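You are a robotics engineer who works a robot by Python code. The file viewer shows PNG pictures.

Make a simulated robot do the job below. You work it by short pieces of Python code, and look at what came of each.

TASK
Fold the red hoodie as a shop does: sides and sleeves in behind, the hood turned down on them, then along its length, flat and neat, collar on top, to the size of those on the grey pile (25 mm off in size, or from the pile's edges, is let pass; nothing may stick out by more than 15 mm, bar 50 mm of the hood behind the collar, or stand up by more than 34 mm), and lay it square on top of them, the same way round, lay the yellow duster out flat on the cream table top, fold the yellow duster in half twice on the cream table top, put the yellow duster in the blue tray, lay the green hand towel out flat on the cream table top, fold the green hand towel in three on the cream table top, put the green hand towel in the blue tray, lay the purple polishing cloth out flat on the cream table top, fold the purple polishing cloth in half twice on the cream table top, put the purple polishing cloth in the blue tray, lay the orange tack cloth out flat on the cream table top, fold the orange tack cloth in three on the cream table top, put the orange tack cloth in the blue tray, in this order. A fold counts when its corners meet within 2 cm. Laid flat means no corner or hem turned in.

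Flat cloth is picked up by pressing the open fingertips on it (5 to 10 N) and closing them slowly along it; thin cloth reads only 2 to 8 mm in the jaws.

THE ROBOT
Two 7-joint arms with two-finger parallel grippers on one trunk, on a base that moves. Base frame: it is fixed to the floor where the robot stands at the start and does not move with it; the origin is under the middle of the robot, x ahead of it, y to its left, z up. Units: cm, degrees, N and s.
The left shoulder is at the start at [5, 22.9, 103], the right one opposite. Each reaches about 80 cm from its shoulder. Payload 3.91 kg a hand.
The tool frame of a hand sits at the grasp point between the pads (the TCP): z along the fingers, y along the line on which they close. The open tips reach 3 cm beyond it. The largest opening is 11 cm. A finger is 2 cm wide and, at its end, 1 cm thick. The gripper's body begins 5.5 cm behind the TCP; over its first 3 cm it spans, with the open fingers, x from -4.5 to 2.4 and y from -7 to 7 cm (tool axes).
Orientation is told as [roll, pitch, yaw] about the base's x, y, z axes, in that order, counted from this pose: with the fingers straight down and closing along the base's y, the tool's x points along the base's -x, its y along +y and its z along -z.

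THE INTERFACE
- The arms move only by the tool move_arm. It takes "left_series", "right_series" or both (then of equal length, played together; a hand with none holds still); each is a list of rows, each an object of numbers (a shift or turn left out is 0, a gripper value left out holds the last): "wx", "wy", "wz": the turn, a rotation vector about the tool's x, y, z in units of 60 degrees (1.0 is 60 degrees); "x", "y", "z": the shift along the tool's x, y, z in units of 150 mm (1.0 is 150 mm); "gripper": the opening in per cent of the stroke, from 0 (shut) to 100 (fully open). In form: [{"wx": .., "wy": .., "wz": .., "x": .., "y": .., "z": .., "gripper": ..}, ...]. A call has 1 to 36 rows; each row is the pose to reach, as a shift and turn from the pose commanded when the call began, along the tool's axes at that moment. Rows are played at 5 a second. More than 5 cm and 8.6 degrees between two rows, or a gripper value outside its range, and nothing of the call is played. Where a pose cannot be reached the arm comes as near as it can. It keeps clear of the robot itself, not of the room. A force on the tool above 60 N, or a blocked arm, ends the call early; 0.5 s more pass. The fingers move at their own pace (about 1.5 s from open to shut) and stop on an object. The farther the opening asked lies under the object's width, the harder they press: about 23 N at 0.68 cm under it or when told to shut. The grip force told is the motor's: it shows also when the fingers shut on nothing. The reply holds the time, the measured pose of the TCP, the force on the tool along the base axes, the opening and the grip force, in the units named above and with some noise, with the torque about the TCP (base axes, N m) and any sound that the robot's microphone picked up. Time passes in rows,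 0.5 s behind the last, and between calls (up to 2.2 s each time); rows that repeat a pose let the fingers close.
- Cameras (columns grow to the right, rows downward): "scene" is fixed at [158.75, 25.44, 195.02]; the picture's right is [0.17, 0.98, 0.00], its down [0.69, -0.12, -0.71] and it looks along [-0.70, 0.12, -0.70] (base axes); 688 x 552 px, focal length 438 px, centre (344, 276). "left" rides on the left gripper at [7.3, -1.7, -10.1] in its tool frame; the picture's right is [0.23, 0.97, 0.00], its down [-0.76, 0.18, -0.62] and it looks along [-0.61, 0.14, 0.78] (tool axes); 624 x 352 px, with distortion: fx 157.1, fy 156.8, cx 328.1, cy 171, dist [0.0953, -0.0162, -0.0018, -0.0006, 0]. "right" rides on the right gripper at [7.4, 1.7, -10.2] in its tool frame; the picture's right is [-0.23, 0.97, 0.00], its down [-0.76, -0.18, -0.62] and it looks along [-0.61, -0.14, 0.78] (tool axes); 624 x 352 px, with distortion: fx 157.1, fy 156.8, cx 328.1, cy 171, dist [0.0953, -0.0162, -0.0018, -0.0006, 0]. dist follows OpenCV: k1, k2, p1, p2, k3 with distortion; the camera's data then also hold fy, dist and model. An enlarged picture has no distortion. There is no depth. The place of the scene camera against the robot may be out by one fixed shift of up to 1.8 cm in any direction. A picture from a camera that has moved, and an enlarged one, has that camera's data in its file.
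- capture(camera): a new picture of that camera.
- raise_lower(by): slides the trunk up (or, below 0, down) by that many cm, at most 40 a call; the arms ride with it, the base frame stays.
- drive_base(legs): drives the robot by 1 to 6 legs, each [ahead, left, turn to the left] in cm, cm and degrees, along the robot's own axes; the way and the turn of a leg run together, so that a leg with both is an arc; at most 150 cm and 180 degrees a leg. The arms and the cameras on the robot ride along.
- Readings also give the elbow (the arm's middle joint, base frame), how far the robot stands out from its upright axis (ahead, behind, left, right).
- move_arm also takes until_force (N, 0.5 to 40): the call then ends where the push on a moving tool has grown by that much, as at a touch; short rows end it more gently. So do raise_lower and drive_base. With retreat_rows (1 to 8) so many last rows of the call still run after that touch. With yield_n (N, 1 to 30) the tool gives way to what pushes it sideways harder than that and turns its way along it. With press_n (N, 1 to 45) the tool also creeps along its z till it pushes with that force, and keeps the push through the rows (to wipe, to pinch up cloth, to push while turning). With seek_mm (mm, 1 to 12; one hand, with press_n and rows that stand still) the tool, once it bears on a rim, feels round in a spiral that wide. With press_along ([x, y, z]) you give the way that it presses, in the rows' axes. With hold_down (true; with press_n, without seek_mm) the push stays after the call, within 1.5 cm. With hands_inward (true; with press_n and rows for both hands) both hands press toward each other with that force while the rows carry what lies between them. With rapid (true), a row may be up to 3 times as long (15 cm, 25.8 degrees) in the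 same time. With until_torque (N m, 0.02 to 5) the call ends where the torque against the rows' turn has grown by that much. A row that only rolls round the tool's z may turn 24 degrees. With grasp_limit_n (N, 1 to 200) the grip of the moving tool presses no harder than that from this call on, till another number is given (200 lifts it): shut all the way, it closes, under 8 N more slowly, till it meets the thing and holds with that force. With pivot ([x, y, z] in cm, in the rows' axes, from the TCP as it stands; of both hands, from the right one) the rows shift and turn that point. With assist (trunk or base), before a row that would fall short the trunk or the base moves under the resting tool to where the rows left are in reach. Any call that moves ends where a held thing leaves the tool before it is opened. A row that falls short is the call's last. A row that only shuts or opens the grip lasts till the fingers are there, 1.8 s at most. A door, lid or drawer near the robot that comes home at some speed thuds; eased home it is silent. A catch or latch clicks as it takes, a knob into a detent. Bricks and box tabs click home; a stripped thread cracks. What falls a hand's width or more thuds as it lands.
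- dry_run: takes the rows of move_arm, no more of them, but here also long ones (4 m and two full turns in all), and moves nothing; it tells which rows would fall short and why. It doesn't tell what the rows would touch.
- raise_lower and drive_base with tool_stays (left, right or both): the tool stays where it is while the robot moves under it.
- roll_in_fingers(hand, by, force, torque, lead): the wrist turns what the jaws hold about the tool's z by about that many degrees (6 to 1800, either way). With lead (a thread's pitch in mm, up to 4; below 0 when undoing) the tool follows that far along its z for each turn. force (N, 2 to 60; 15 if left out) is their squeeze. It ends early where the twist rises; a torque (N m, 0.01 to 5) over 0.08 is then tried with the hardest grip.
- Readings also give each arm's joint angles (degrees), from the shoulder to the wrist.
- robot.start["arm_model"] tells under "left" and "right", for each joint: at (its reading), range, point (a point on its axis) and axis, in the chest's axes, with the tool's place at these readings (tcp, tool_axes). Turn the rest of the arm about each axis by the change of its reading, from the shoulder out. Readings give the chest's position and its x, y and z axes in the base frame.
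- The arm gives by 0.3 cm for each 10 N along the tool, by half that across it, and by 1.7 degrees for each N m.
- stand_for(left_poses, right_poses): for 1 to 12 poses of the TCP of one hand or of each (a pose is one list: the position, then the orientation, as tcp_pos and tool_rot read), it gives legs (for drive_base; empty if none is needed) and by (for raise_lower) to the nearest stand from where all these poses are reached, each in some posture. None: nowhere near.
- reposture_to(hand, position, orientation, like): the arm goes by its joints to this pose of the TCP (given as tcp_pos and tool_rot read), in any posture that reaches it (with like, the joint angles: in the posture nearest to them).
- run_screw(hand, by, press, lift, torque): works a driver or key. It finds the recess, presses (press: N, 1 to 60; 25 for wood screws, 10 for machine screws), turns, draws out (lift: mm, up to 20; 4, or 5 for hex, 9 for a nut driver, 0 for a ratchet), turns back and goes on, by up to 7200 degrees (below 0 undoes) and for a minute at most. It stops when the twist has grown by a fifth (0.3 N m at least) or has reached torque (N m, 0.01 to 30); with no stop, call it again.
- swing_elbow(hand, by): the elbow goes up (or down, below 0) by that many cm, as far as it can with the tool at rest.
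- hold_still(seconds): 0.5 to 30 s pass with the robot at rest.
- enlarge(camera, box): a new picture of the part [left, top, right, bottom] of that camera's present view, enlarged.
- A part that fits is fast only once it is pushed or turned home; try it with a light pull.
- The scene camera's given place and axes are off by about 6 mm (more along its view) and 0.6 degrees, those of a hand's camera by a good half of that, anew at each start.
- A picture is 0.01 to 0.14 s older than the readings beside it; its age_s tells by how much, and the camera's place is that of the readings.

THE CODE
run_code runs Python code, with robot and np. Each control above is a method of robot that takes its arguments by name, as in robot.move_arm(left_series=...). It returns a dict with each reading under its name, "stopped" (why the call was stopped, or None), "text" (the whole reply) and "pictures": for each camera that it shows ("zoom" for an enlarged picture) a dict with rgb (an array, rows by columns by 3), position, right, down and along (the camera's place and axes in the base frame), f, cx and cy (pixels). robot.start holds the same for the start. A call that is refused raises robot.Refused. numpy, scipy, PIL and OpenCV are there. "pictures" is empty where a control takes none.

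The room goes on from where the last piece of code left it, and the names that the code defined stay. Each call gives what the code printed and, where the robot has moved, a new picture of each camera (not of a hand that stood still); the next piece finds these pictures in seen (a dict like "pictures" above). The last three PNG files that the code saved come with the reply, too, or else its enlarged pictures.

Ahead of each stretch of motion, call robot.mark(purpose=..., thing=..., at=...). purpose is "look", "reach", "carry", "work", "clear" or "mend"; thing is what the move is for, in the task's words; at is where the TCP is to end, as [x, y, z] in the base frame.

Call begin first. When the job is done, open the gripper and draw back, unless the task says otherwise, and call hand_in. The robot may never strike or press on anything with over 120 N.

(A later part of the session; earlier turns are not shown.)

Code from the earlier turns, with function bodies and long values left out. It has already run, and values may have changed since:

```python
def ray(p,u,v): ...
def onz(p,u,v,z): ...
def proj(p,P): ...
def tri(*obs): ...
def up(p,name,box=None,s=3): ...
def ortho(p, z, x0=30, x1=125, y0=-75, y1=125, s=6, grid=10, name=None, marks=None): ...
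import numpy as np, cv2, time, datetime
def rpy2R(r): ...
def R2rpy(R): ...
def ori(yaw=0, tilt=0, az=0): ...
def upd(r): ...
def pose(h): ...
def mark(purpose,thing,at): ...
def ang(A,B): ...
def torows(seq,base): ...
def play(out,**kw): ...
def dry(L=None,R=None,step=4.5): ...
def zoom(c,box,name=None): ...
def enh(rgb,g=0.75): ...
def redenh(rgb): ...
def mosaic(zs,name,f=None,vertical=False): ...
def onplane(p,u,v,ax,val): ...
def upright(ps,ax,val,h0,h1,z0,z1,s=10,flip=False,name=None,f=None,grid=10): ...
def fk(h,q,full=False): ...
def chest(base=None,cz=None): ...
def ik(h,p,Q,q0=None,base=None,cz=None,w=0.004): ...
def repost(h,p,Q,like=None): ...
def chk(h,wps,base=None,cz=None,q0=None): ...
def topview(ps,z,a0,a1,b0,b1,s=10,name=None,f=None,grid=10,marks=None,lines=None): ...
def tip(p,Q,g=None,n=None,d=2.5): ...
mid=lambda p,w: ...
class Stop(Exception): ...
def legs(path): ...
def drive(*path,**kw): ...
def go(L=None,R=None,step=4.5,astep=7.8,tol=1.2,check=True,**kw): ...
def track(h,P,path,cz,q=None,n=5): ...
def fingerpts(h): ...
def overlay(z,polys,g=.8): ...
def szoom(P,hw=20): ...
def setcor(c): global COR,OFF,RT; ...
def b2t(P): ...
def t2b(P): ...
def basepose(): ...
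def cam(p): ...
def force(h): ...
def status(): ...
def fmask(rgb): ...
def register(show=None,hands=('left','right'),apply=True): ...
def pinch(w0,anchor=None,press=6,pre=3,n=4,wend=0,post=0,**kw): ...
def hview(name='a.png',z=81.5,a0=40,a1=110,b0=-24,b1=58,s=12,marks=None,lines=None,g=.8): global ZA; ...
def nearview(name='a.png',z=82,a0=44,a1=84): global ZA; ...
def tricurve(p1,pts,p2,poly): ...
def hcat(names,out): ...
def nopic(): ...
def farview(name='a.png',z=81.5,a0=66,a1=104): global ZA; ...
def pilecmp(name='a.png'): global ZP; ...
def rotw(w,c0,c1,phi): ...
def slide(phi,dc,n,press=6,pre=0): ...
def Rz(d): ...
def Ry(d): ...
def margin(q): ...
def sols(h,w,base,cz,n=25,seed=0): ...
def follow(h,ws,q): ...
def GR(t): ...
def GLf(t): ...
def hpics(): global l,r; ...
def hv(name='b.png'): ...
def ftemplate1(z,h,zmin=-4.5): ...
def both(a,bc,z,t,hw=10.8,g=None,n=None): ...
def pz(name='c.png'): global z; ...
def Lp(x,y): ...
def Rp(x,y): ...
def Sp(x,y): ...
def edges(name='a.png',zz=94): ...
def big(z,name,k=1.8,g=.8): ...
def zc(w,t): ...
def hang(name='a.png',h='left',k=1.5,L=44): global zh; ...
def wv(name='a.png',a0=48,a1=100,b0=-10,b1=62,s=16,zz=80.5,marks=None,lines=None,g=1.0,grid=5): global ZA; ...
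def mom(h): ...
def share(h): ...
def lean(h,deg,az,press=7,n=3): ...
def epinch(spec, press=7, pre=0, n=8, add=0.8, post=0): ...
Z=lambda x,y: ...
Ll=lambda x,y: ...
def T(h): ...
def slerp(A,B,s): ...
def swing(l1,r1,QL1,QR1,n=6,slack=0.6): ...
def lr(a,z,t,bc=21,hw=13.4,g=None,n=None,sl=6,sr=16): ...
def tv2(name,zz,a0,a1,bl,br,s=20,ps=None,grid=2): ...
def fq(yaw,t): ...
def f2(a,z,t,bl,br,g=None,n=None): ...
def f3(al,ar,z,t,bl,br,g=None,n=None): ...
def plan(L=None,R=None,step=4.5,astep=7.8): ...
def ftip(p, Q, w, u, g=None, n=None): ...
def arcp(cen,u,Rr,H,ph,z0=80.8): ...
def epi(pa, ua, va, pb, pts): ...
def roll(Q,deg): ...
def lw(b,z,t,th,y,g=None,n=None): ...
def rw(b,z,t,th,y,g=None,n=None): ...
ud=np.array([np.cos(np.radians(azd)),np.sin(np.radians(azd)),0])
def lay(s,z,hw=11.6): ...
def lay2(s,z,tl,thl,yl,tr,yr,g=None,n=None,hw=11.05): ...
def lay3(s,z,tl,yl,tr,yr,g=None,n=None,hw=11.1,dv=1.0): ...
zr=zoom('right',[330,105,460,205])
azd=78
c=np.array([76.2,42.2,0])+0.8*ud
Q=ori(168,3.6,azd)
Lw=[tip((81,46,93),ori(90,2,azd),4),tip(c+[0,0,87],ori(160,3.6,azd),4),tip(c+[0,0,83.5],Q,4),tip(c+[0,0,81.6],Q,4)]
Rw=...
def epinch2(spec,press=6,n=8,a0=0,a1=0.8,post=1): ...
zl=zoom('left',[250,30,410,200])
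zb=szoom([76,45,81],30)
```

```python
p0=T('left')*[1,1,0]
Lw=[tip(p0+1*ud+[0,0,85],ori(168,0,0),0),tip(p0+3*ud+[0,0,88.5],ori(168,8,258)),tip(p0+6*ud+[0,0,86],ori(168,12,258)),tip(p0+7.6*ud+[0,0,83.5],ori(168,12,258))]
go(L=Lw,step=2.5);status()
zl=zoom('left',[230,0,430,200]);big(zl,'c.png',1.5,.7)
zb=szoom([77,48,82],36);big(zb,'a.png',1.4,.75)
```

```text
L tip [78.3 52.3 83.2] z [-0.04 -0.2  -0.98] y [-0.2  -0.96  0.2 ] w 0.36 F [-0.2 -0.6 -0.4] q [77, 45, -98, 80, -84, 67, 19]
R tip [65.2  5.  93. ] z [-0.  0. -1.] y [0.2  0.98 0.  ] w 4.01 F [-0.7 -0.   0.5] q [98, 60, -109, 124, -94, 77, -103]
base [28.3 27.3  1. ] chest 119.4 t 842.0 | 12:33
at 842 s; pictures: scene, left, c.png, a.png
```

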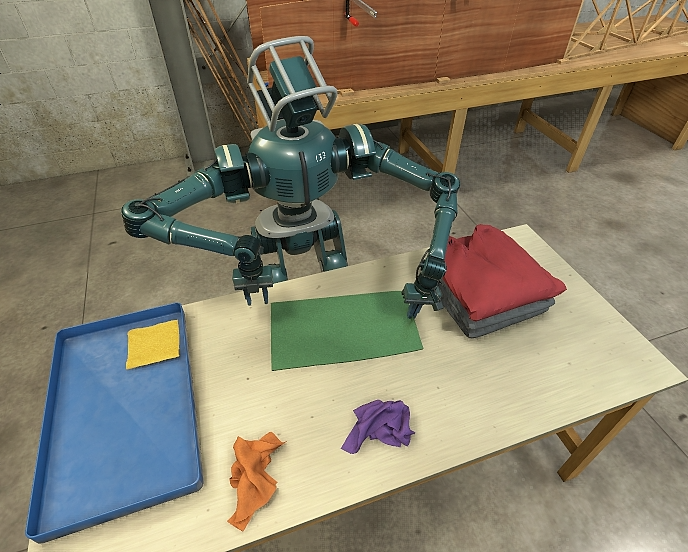

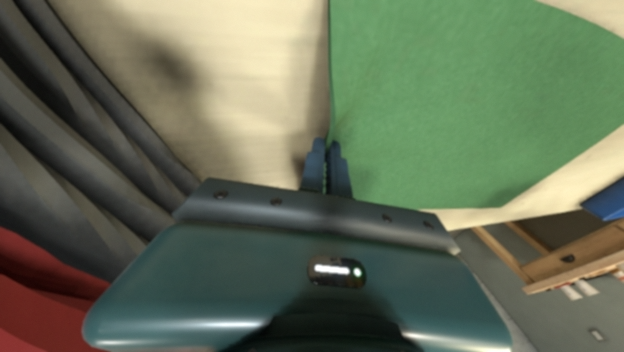

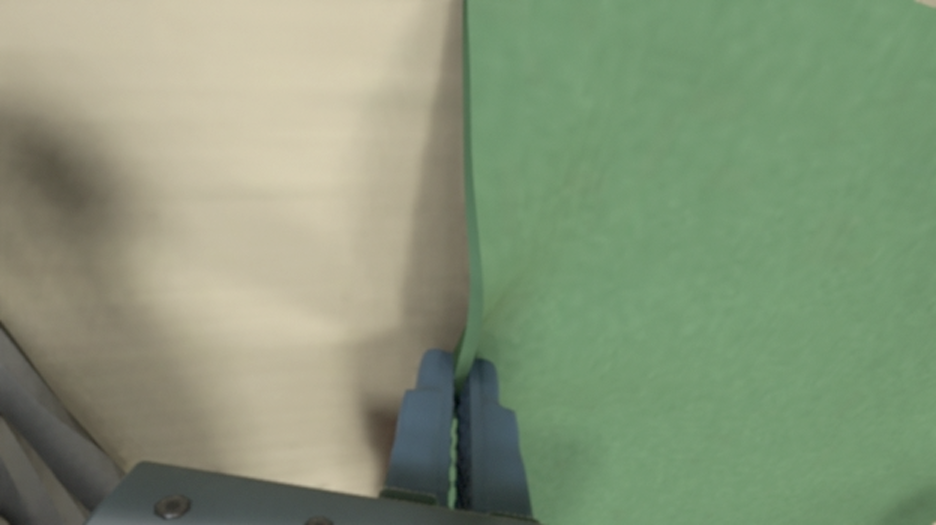

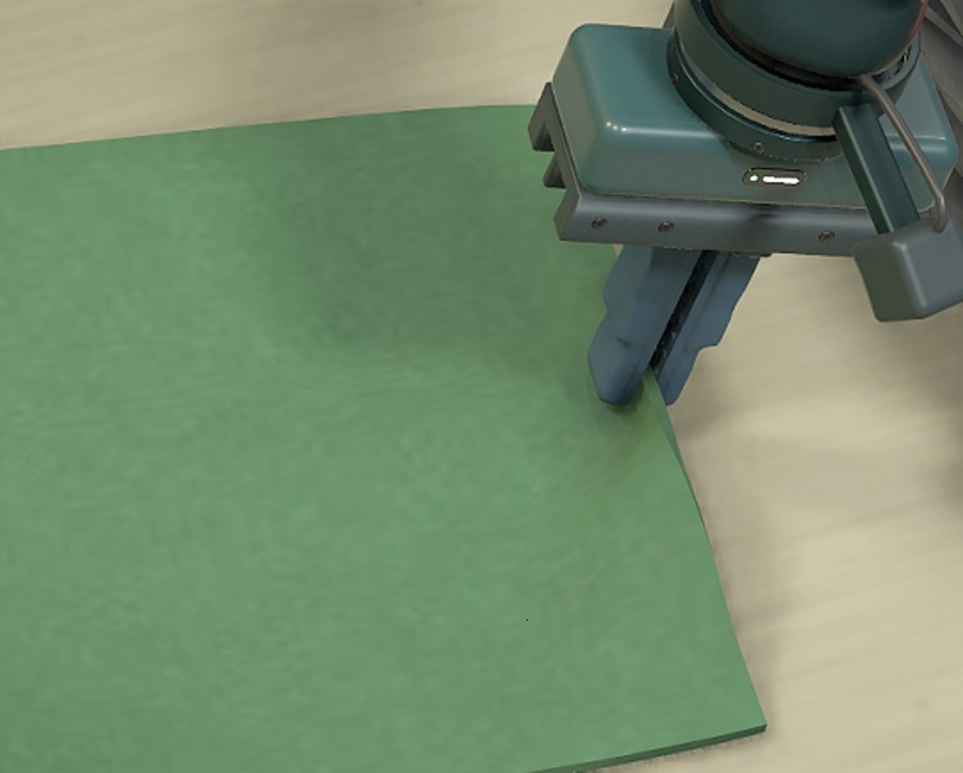

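```python
p0=T('left')*[1,1,0]
go(L=[tip(p0+0.3*ud+[0,0,81.7],ori(168,12,258))],step=2)
mark('clear','green hand towel',[78,52,93])
go(L=[tip(p0+1.3*ud+[0,0,81.9],ori(168,8,258),2.5,3),tip(p0+1.5*ud+[0,0,85],ori(168,5,258),3.5,2),tip(p0+0*ud+[0,0,91],ori(168,4,258),4.5)],step=3.2);status()
wv('a.png',48,100,-4,62,s=15,zz=80.5,g=.8)
hpics();tv2('b.png',80.5,52,96,(42,62),(-2,18),s=20)
```

```text
L tip [78.2 52.6 91.2] z [-0.01 -0.07 -1.  ] y [-0.21 -0.97  0.07] w 4.48 F [-1.1 -0.4  0.8] q [88, 47, -99, 89, -88, 77, 28]
R tip [65.2  5.1 93. ] z [-0.  0. -1.] y [0.2  0.98 0.  ] w 4.01 F [-0.4 -0.9 -0.2] q [98, 60, -109, 124, -94, 77, -103]
base [28.3 27.3  1. ] chest 119.41 t 844.6 | 12:34
at 845 s; pictures: scene, left, a.png, b.png
```

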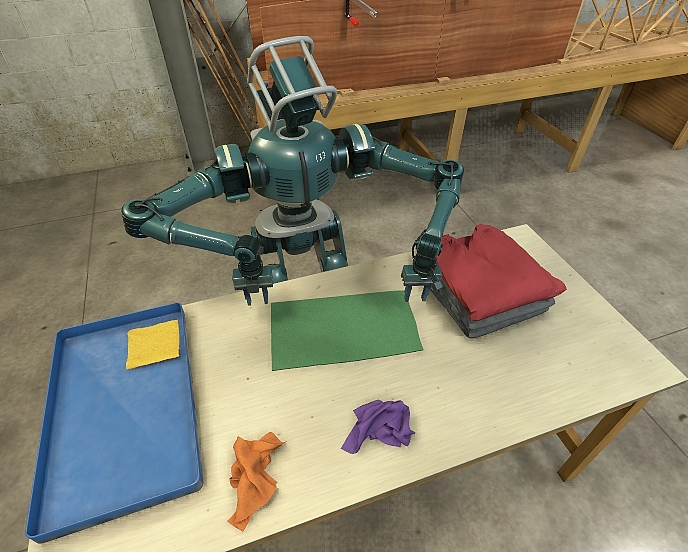

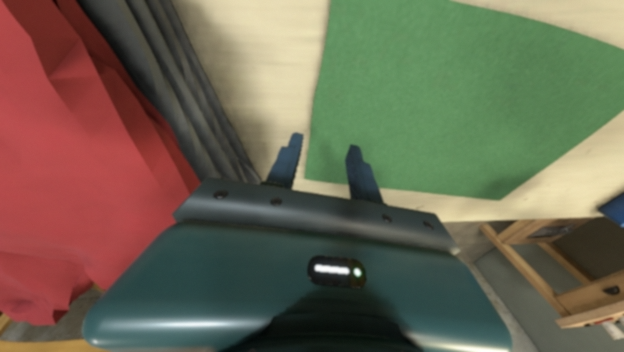

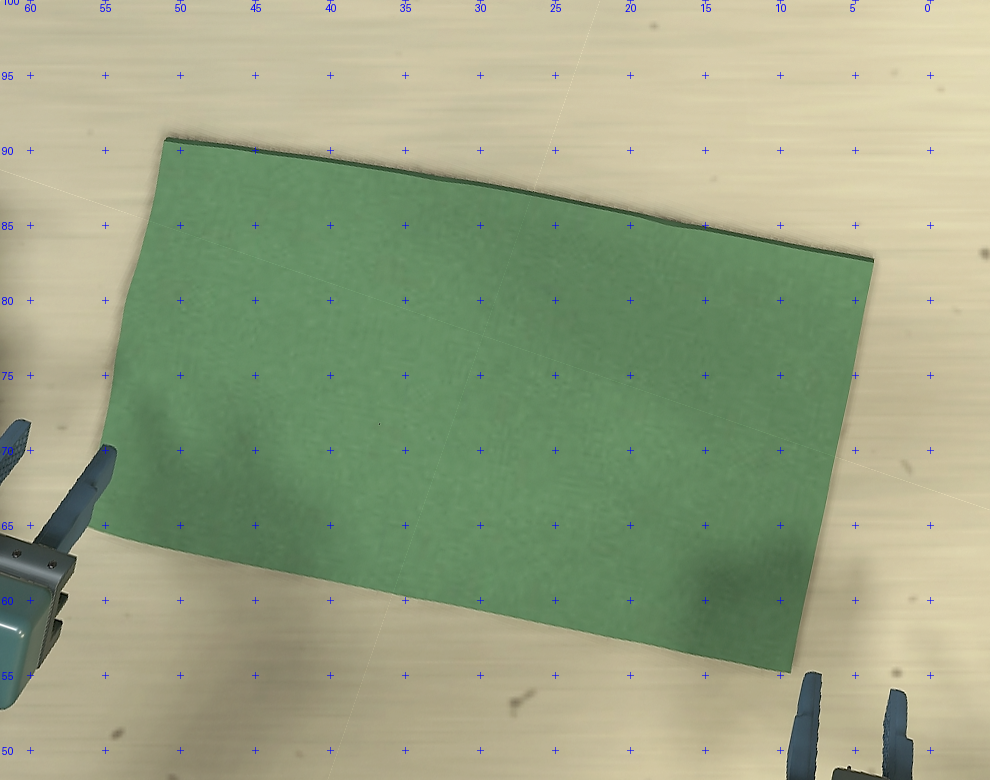

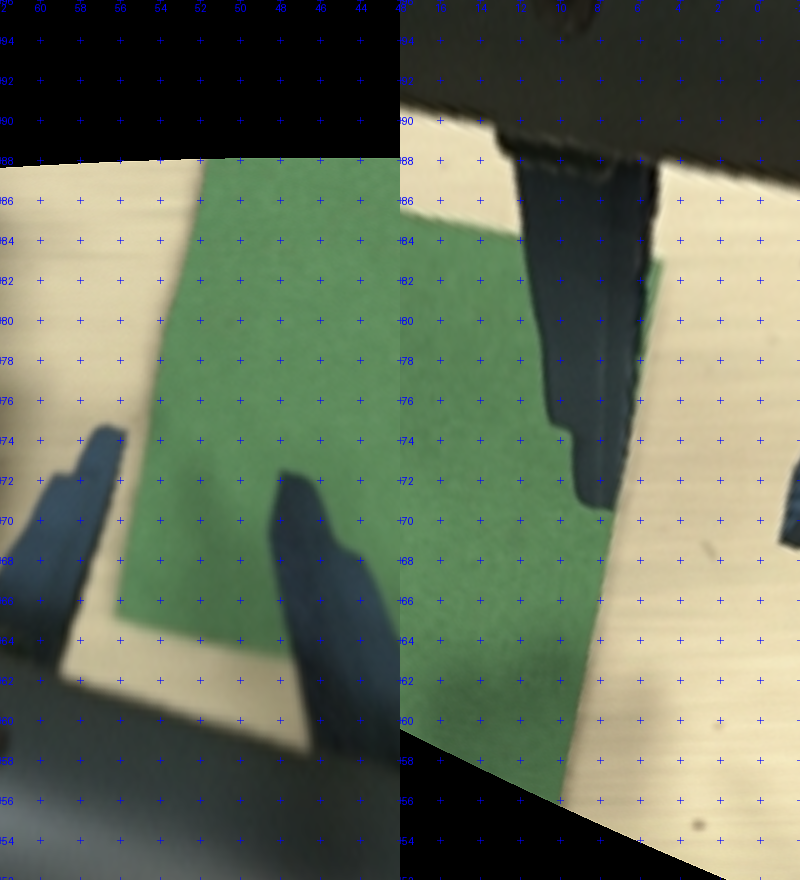

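```python
azd=79.2;ud=np.array([np.cos(np.radians(azd)),np.sin(np.radians(azd)),0]);ve=np.array([ud[1],-ud[0],0])
EL=np.array([77.85,53.85,0]);ER=np.array([69.1,7.3,0])
mark('reach','green hand towel',[77.7,53,83.3])
c=EL-0.8*ud;Q=ori(169.2,3.5,azd+180)
Lw=[tip(c+[0,0,84],Q,5),tip(c+[0,0,81.0],Q,5)]
go(L=Lw,step=3.5)
rr=upd(robot.move_arm(left_series=[{}]*4,press_n=7));print(share('left'),share('left')[0]@ud)
mark('work','green hand towel',[72.5,25,84.5])
rr=epinch2({'left':(5,-ud)},press=7,n=10,a0=0,a1=2.5,post=2);status()
p0=T('left')
go(L=[tip(p0-0.6*ud+[0,0,4],ori(169.2,0,0),0)],step=2.5);status()
zl=zoom('left',[230,0,430,200]);big(zl,'c.png',1.5,.7)
zb=szoom([77,49,82],36);big(zb,'a.png',1.4,.75)
```

```text
(array([-0.18,  0.11, -0.  ]), 7.3) 0.07432296095472535
L tip [77.4 50.9 80.7] z [-0.02 -0.1  -0.99] y [-0.18 -0.98  0.1 ] w 0.45 F [0.1 2.  5.2] q [76, 42, -101, 83, -93, 66, 29]
R tip [65.3  5.  93. ] z [-0.  0. -1.] y [0.2  0.98 0.  ] w 4.01 F [ 0.7  0.4 -0.3] q [98, 60, -109, 124, -94, 77, -103]
base [28.3 27.3  1. ] chest 119.43 t 849.7 | 12:35
L tip [77.4 50.2 84.5] z [ 0. -0. -1.] y [-0.19 -0.98 -0.  ] w 0.45 F [-0.1  0.  -0.4] q [81, 41, -102, 88, -96, 72, 36]
R tip [65.3  5.  93. ] z [-0.  0. -1.] y [0.2  0.98 0.  ] w 4.01 F [ 0.1 -0.2  0.4] q [98, 60, -109, 124, -94, 77, -103]
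base [28.3 27.3  1. ] chest 119.44 t 850.7 | 12:35
at 851 s; pictures: scene, left, c.png, a.png
```

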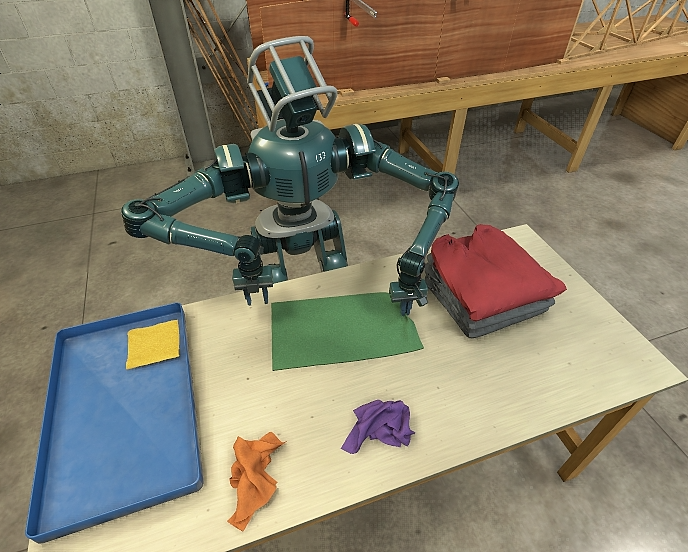

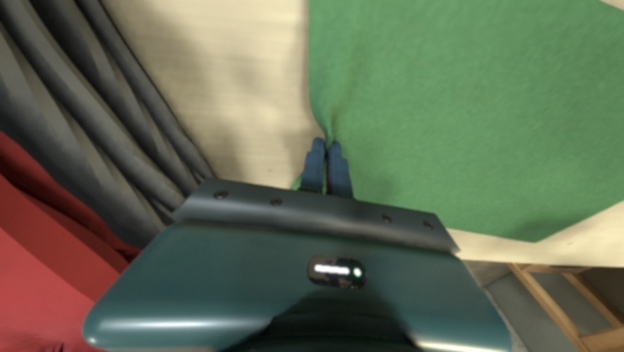

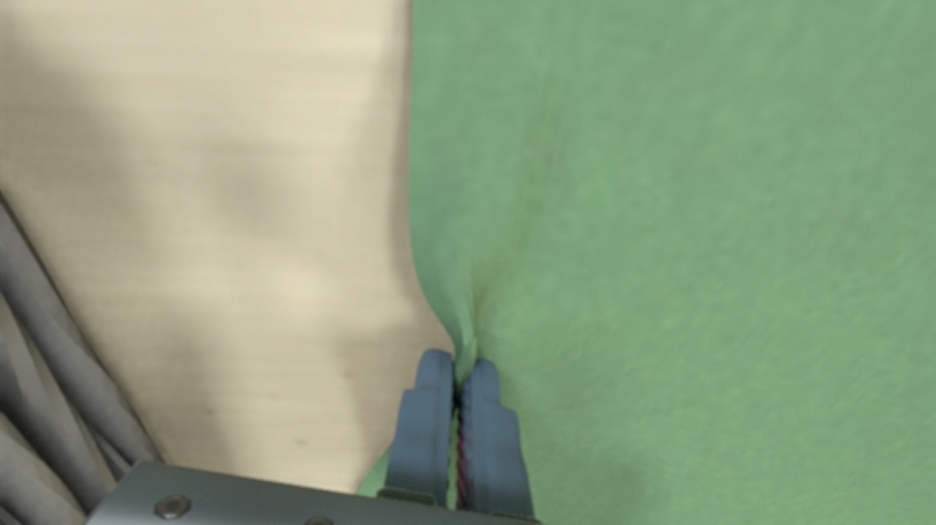

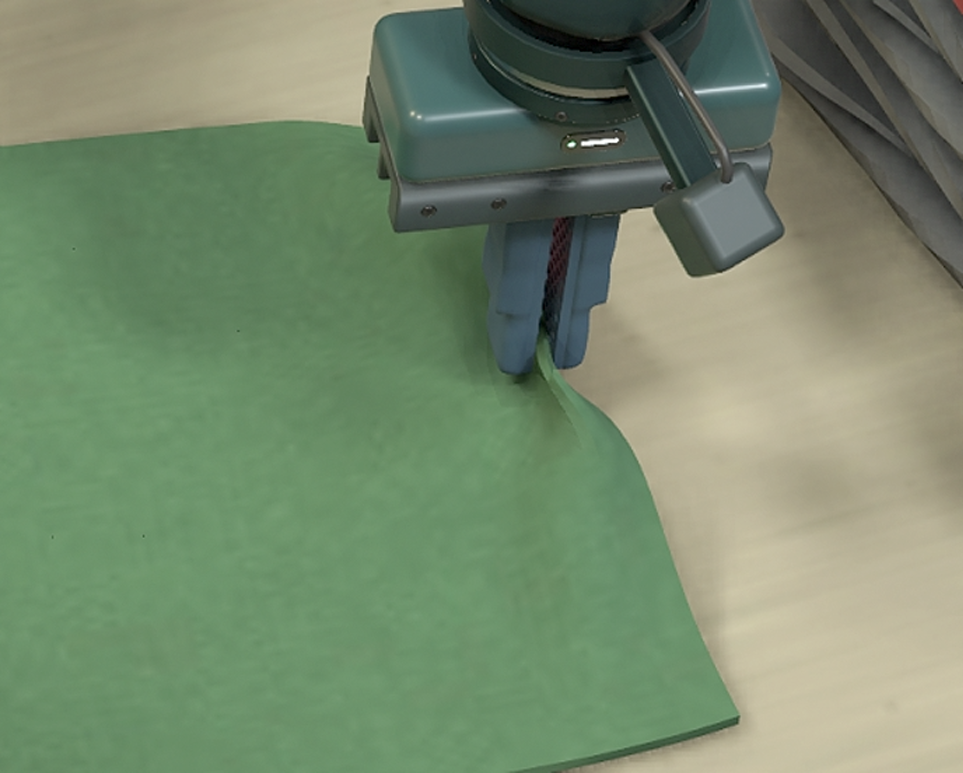

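```python
e=ER+(48-31.2+2.6)*ud;p0=T('left')*[1,1,0];cen=(p0+e)/2;Rr=np.linalg.norm(p0-e)/2;print(e,cen,Rr)
Lw=[tip(arcp(cen,ud,Rr,13,ph),ori(169.2,t,azd)) for ph,t in((40,4),(65,10),(90,17),(115,23),(135,26))]
Le=[tip(e+[0,0,82.3],ori(169.2,28,azd))]
chk('left',Lw[-1:]+Le);print(dry(L=Lw+Le)['text'])
go(L=Lw,step=3.4);status()
zb=szoom([74,32,85],40);big(zb,'a.png',1.5,.75)
```

```text
[72.7351975  26.35637266  0.        ] [75.05051122 38.30114612  0.        ] 12.16709869288743
l [73. 29. 92.] [  88   -1 -106   79  -99   98   69] err 0.0 elbow [ 64.  48. 118.]
l [73. 25. 85.] [  78  -11 -112   64 -103   94   68] err 0.0 elbow [ 63.  43. 113.]
dry 11 rows: every row is in reach
every row is in reach
L tip [73.3 29.8 90. ] z [ 0.08  0.43 -0.9 ] y [-0.17 -0.88 -0.44] w 0.44 F [-0.1  0.2 -0.9] q [87, -1, -106, 78, -99, 98, 68]
R tip [65.3  5.1 92.9] z [-0.  0. -1.] y [0.2  0.98 0.  ] w 4.01 F [ 0.8 -1.2 -0.3] q [98, 59, -109, 124, -94, 77, -103]
base [28.3 27.3  1. ] chest 119.64 t 853.1 | 12:36
at 853 s; pictures: scene, left, a.png
```

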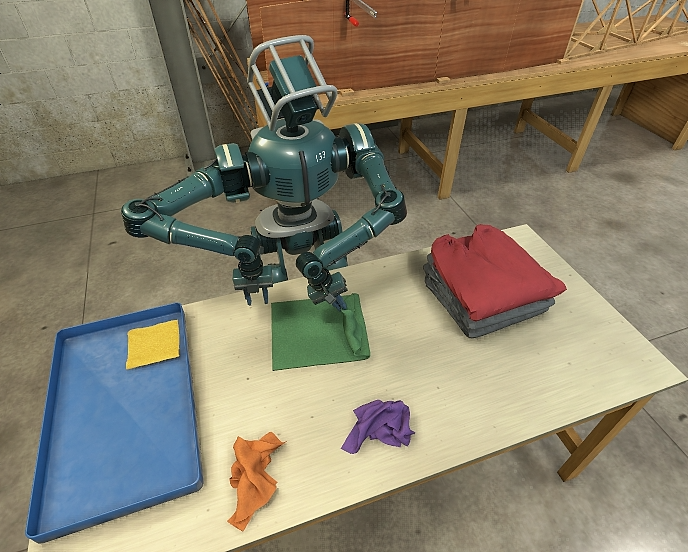

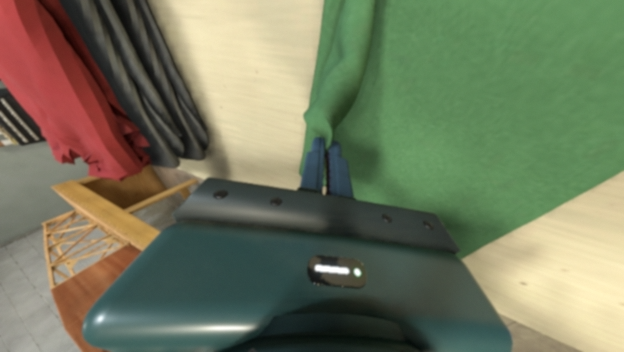

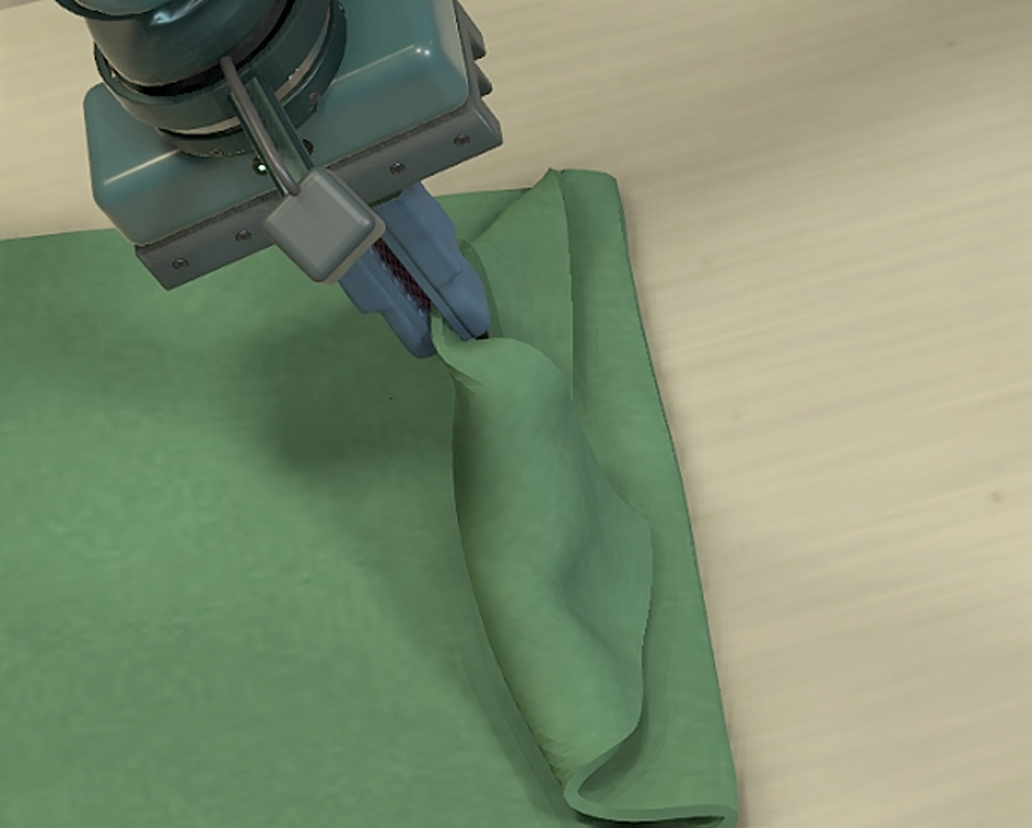

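```python
Le=[tip(e+1.2*ud+[0,0,85.5],ori(169.2,28,azd)),tip(e-0.3*ud+[0,0,82.4],ori(169.2,28,azd))]
L2=[tip(e-1.2*ud+[0,0,82.6],ori(169.2,24,azd),2.4,3),tip(e-4*ud+[0,0,83],ori(169.2,14,azd),3,3),tip(e-2*ud+[2,0,89],ori(169.2,5,azd),4),tip((83,30,94),ori(169.2,0,0),4)]
go(L=Le,step=2.5);mark('mend','green hand towel',[85,33,84])
go(L=L2,step=3.5);status()
wv('a.png',48,100,-4,62,s=15,zz=80.8,g=.8)
zb=szoom([74,32,82],36);big(zb,'b.png',1.5,.75)
```

```text
L tip [83.2 30.1 94.1] z [-0. -0. -1.] y [-0.19 -0.98  0.  ] w 4.06 F [-0.2  0.6  0.6] q [87, 7, -93, 61, -91, 86, 42]
R tip [65.3  5.1 93. ] z [-0.  0. -1.] y [0.2  0.98 0.  ] w 4.01 F [ 0.  -0.5 -0.4] q [98, 59, -109, 124, -94, 77, -103]
base [28.3 27.3  1. ] chest 119.7 t 857.5 | 12:36
at 857 s; pictures: scene, left, a.png, b.png
```

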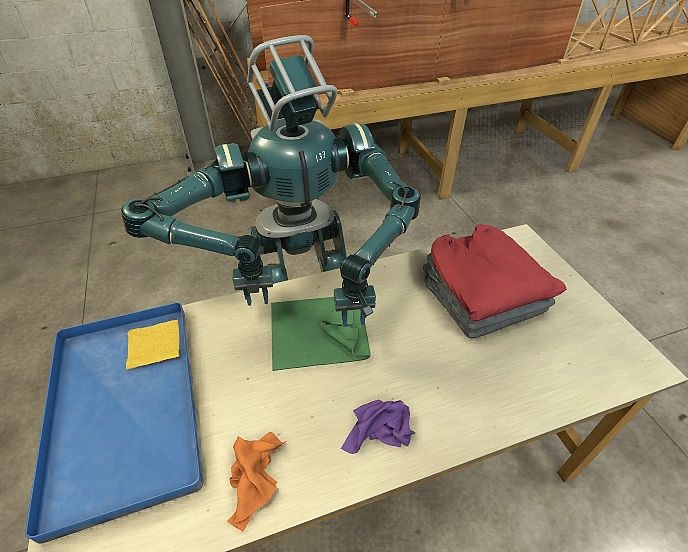

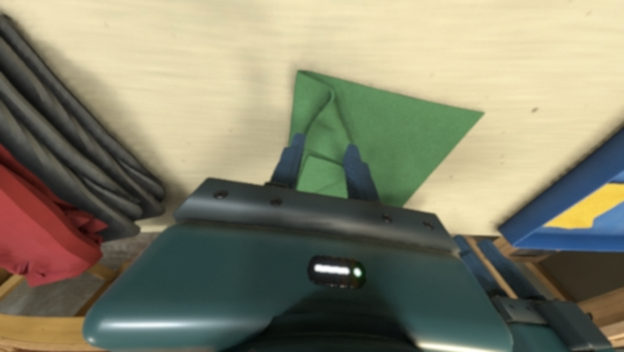

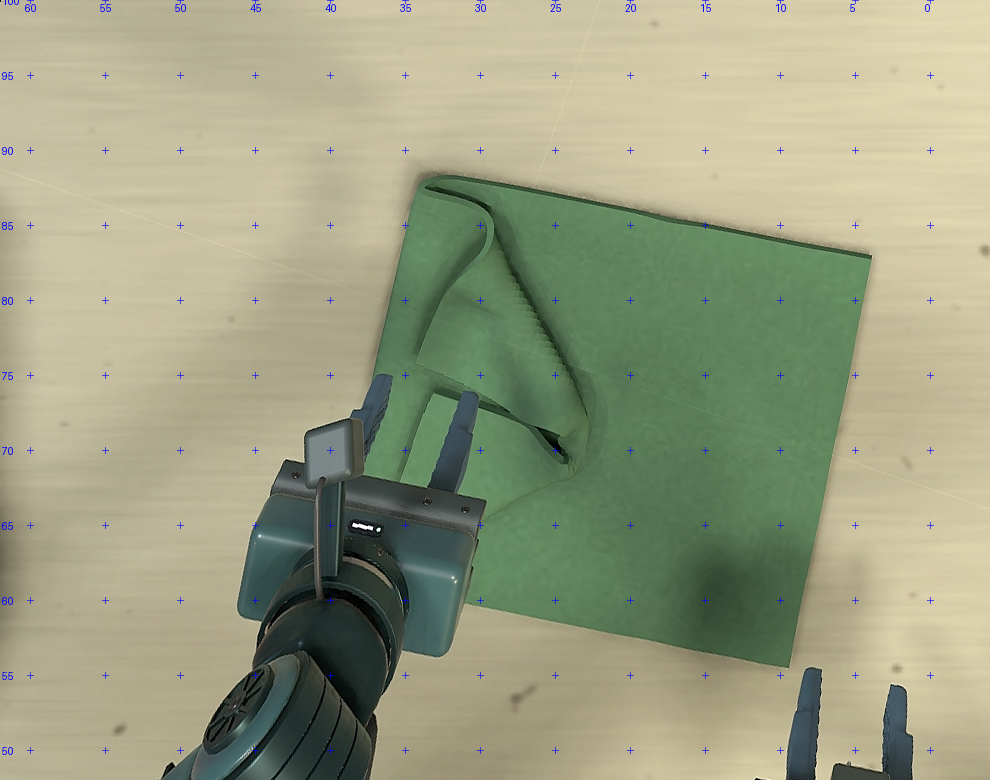

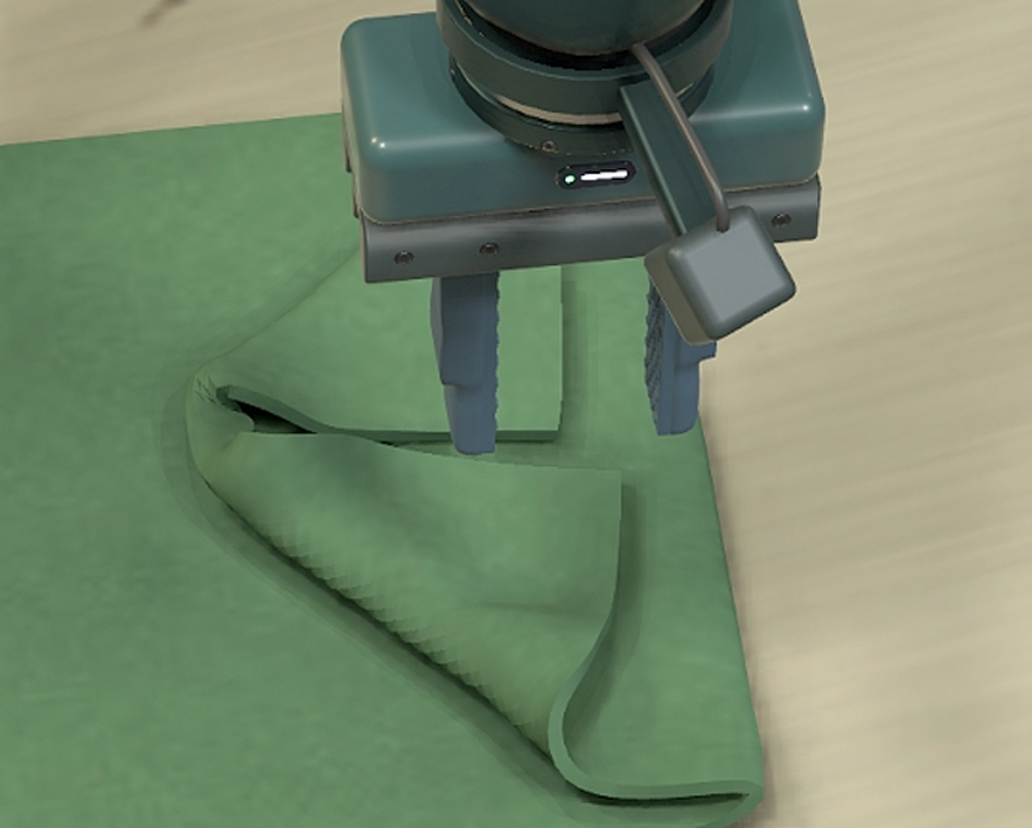

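```python
mark('mend','green hand towel',[73.8,32.7,84])
Lw=[tip((85,41,96),ori(185,0,0),4),tip((86,47,96),ori(200,0,0),4),tip((86,47,96),ori(200,0,0),4)]
Rw=[tip((68,16,92),ori(-30,0,0),4.4),tip((72,28,90),ori(-50,2,215),4.4),tip((73.7,32.7,86.5),ori(-55,2.5,215),4.4)]
print(dry(L=Lw,R=Rw)['text'])
go(L=Lw,R=Rw,step=3.5);status()
zr=zoom('right',[210,20,450,200]);big(zr,'b.png',1.6,.7)
topview([zr],81.5,62,84,20,42,s=36,name='c.png',grid=2,f=lambda x:enh(x,.7));
```

```text
dry 8 rows: every row is in reach
every row is in reach
L tip [86.1 47.  96. ] z [ 0. -0. -1.] y [ 0.34 -0.94  0.  ] w 4.06 F [-0.3 -0.6 -0.7] q [88, 28, -92, 66, -91, 87, 57]
R tip [73.7 32.7 86.6] z [-0.03 -0.03 -1.  ] y [ 0.82  0.56 -0.04] w 4.38 F [-0.7 -0.5 -0.4] q [83, 2, -103, 73, -91, 77, -51]
base [28.3 27.3  1. ] chest 120.08 t 860.0 | 12:37
at 860 s; pictures: scene, right, left, b.png, c.png
```

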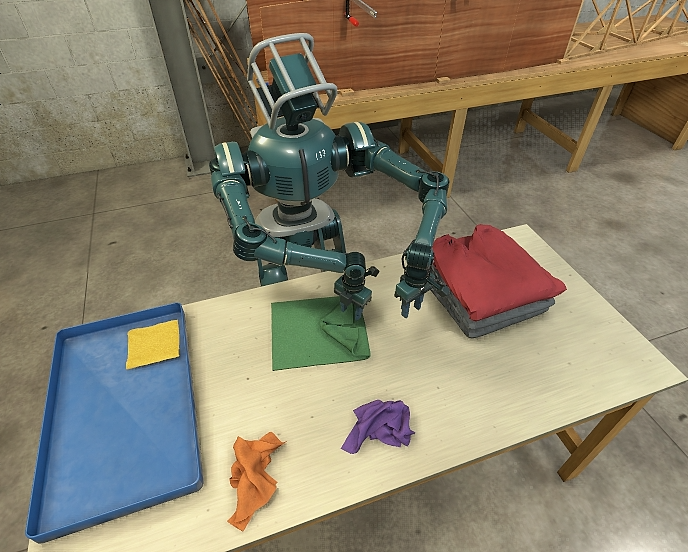

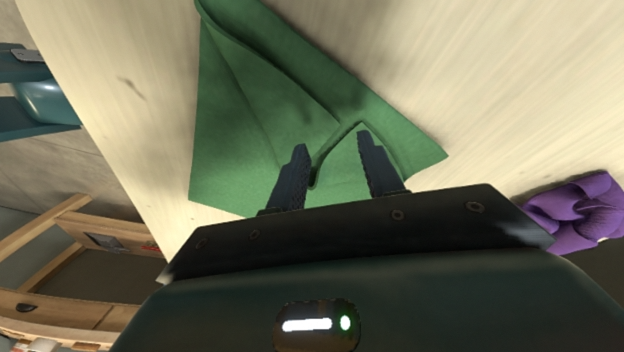

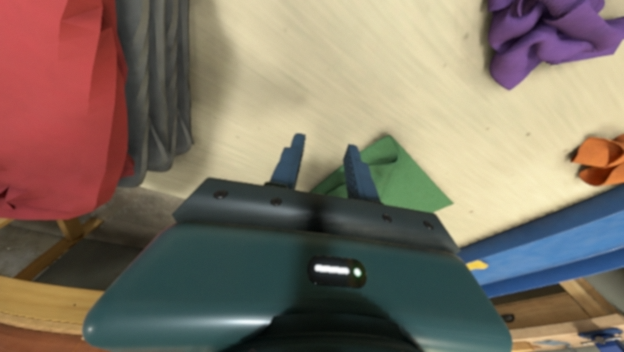

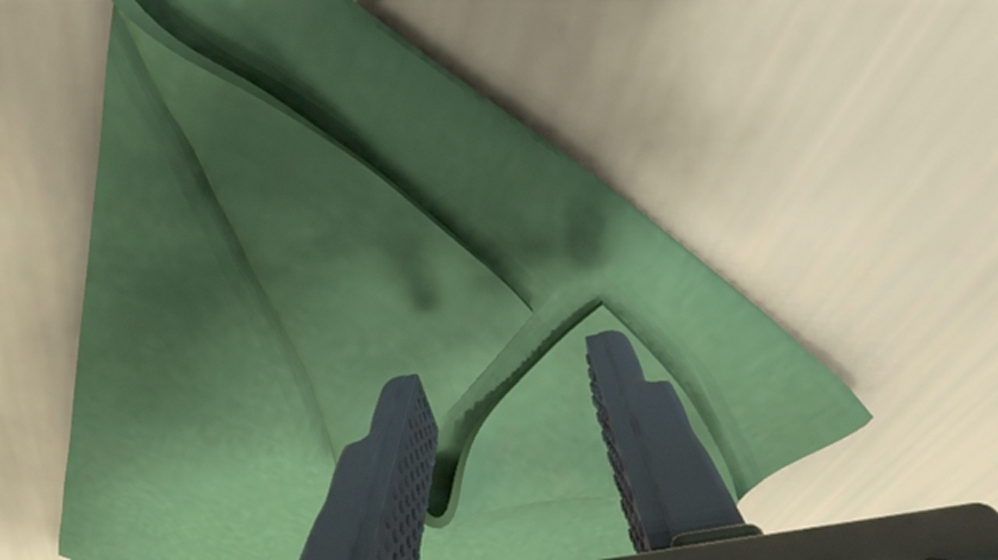

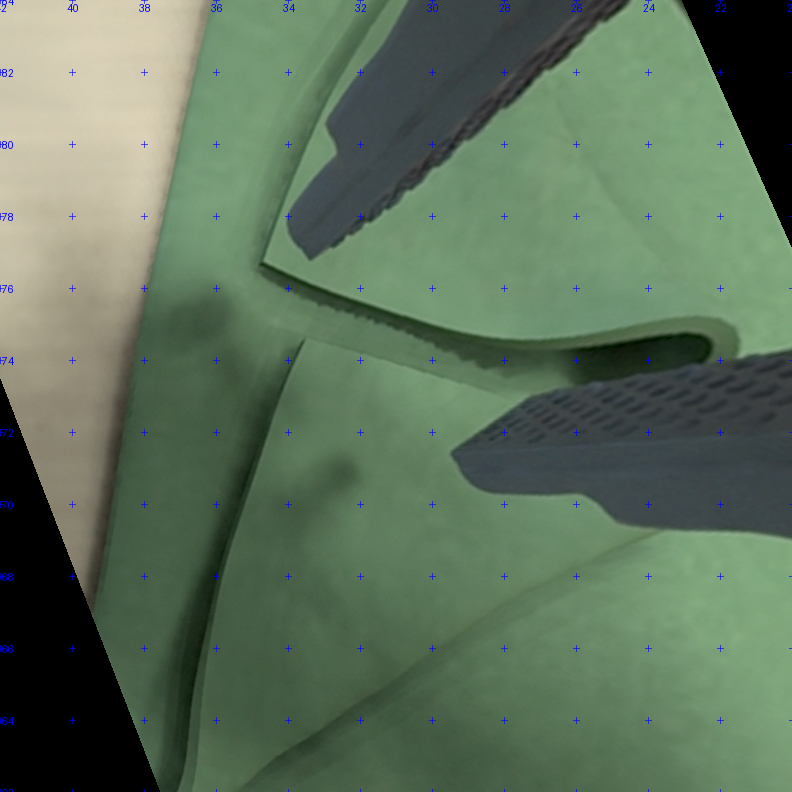

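```python
def uv_(az): return np.array([np.cos(np.radians(az)),np.sin(np.radians(az)),0])
c=np.array([73.35,33.2,0]);Q=ori(-38,2.8,232)
go(R=[tip(c+[0,0,84],Q,4.2),tip(c+[0,0,81.9],Q,4.2)],step=3)
rr=upd(robot.move_arm(right_series=[{}]*4,press_n=5));print(share('right'),share('right')[0]@uv_(232));status()
zr=zoom('right',[250,70,410,200]);big(zr,'b.png',1.4,.7)
```

```text
(array([-0.88, -1.13,  0.07]), 3.3) 1.432234249862175
L tip [86.  46.9 96. ] z [ 0. -0. -1.] y [ 0.34 -0.94  0.  ] w 4.06 F [-0.3 -0.4  0.2] q [88, 28, -92, 66, -91, 87, 57]
R tip [73.7 33.  81.5] z [-0.03 -0.04 -1.  ] y [ 0.61  0.79 -0.05] w 4.23 F [ 0.1 -0.5  3.3] q [78, -1, -106, 67, -94, 73, -71]
base [28.3 27.3  1. ] chest 120.09 t 862.0 | 12:38
at 862 s; pictures: scene, right, b.png
```

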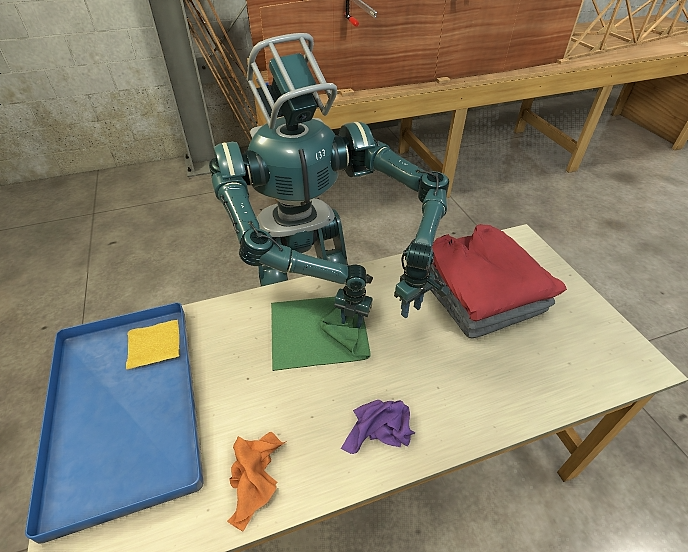

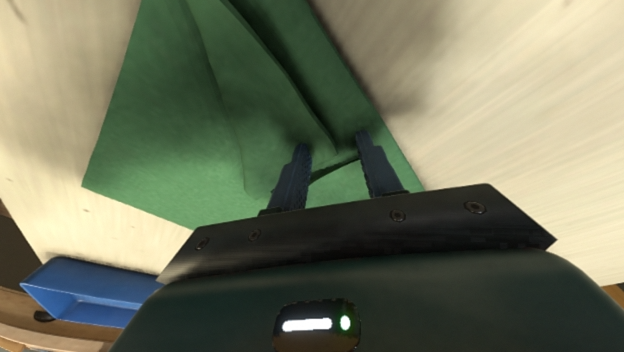

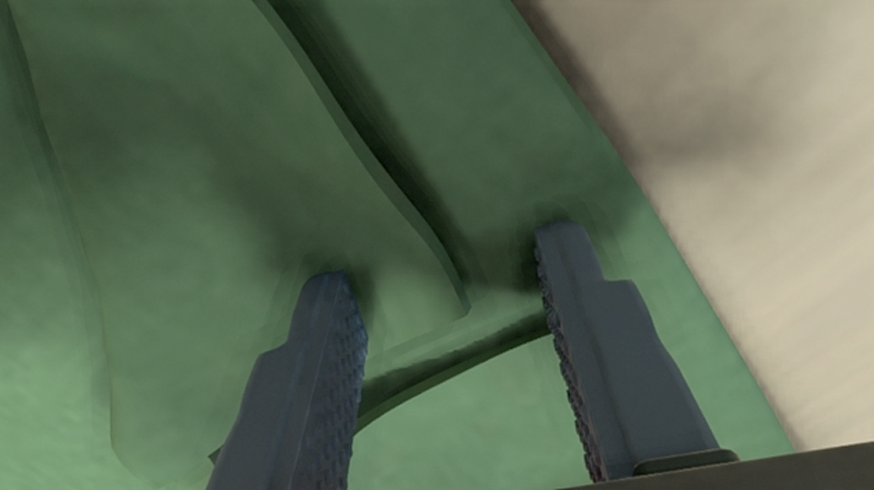

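```python
rr=epinch2({'right':(4.2,uv_(232))},press=5,n=9,a0=-0.4,a1=2.0,post=2);status()
p0=T('right')
go(R=[tip(p0+1.0*uv_(215)+[0,0,3.5],ori(-38,0,0),0)],step=2.5);status()
zr=zoom('right',[230,30,430,200]);big(zr,'b.png',1.4,.7)
zb=szoom([73,32,83],24);big(zb,'a.png',1.3,.75)
```

```text
L tip [86. 47. 96.] z [ 0. -0. -1.] y [ 0.34 -0.94  0.  ] w 4.06 F [-0.6 -1.   0.2] q [88, 28, -92, 66, -91, 87, 57]
R tip [72.4 31.6 81.6] z [-0.05 -0.06 -1.  ] y [ 0.61  0.79 -0.08] w 0.73 F [0.  0.9 5.1] q [78, 1, -107, 71, -94, 74, -69]
base [28.3 27.3  1. ] chest 120.08 t 864.6 | 12:39
L tip [86.1 47.  96. ] z [ 0. -0. -1.] y [ 0.34 -0.94  0.  ] w 4.06 F [-0.3 -0.3  0.4] q [88, 28, -92, 66, -91, 87, 57]
R tip [71.7 30.7 84.9] z [ 0. -0. -1.] y [0.62 0.79 0.  ] w 0.72 F [ 0.7  0.5 -0.1] q [82, 8, -106, 84, -96, 73, -63]
base [28.3 27.3  1. ] chest 120.08 t 865.6 | 12:39
at 866 s; pictures: scene, right, b.png, a.png
```

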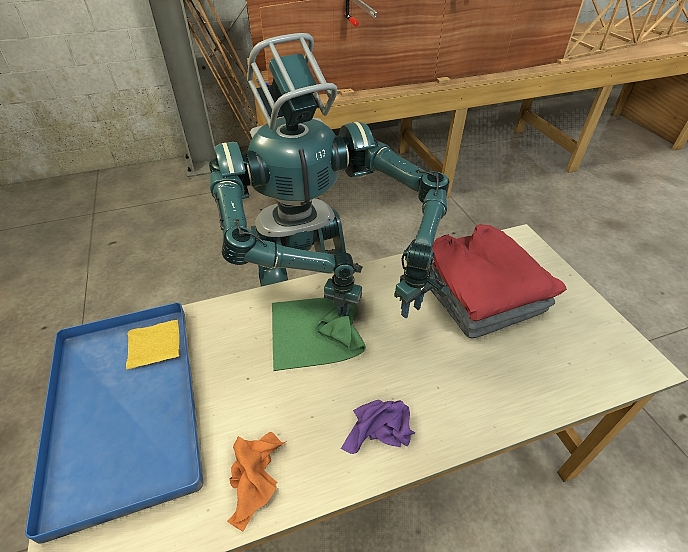

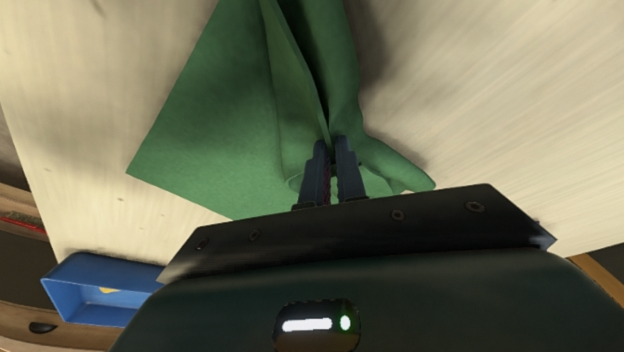

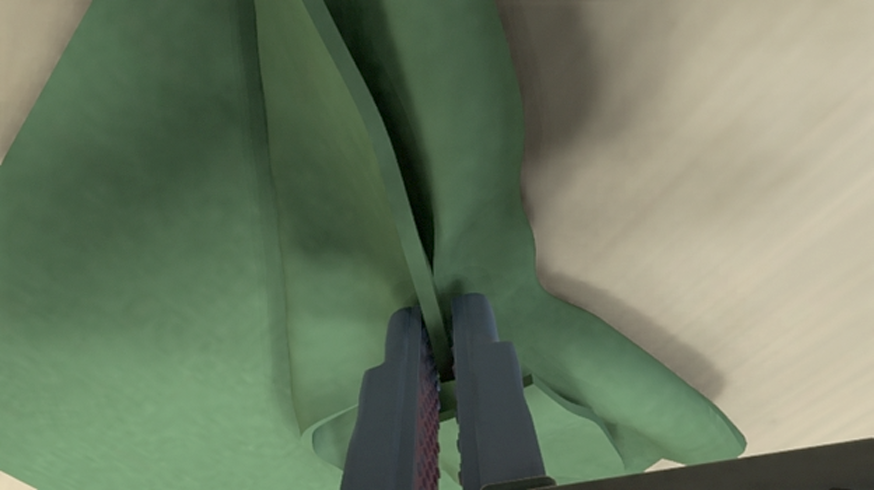

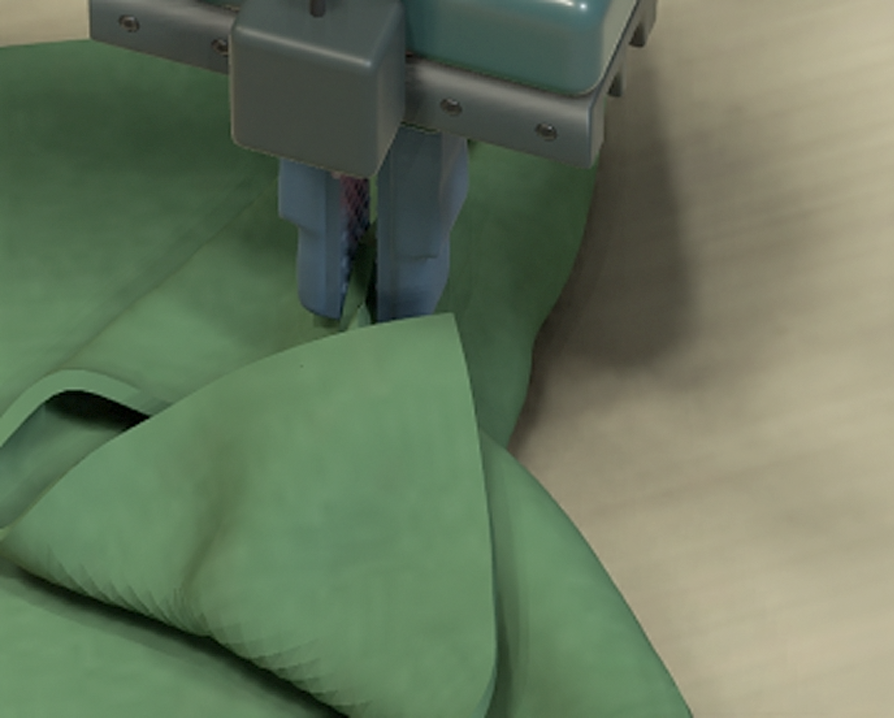

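```python
p1=p0*[1,1,0]+0.3*uv_(52)
go(R=[tip(p1+[0,0,82.5],ori(-38,0,0)),tip(p1+0.9*uv_(52)+[0,0,82.6],ori(-38,0,0),2.8,3)],step=2.5);status()
zr=zoom('right',[250,70,410,200]);big(zr,'b.png',1.5,.7)
zb=szoom([73,32,83],16);big(zb,'a.png',1.3,.75)
```

```text
L tip [86.1 47.  96. ] z [ 0. -0. -1.] y [ 0.34 -0.94  0.  ] w 4.06 F [ 0.2 -0.   0.4] q [88, 28, -92, 66, -91, 87, 57]
R tip [73.1 32.7 82.4] z [ 0. -0. -1.] y [ 0.61  0.79 -0.  ] w 2.79 F [ 0.5 -0.4 -0.6] q [79, 2, -106, 74, -96, 71, -67]
base [28.3 27.3  1. ] chest 120.08 t 866.9 | 12:39
at 867 s; pictures: scene, right, b.png, a.png
```

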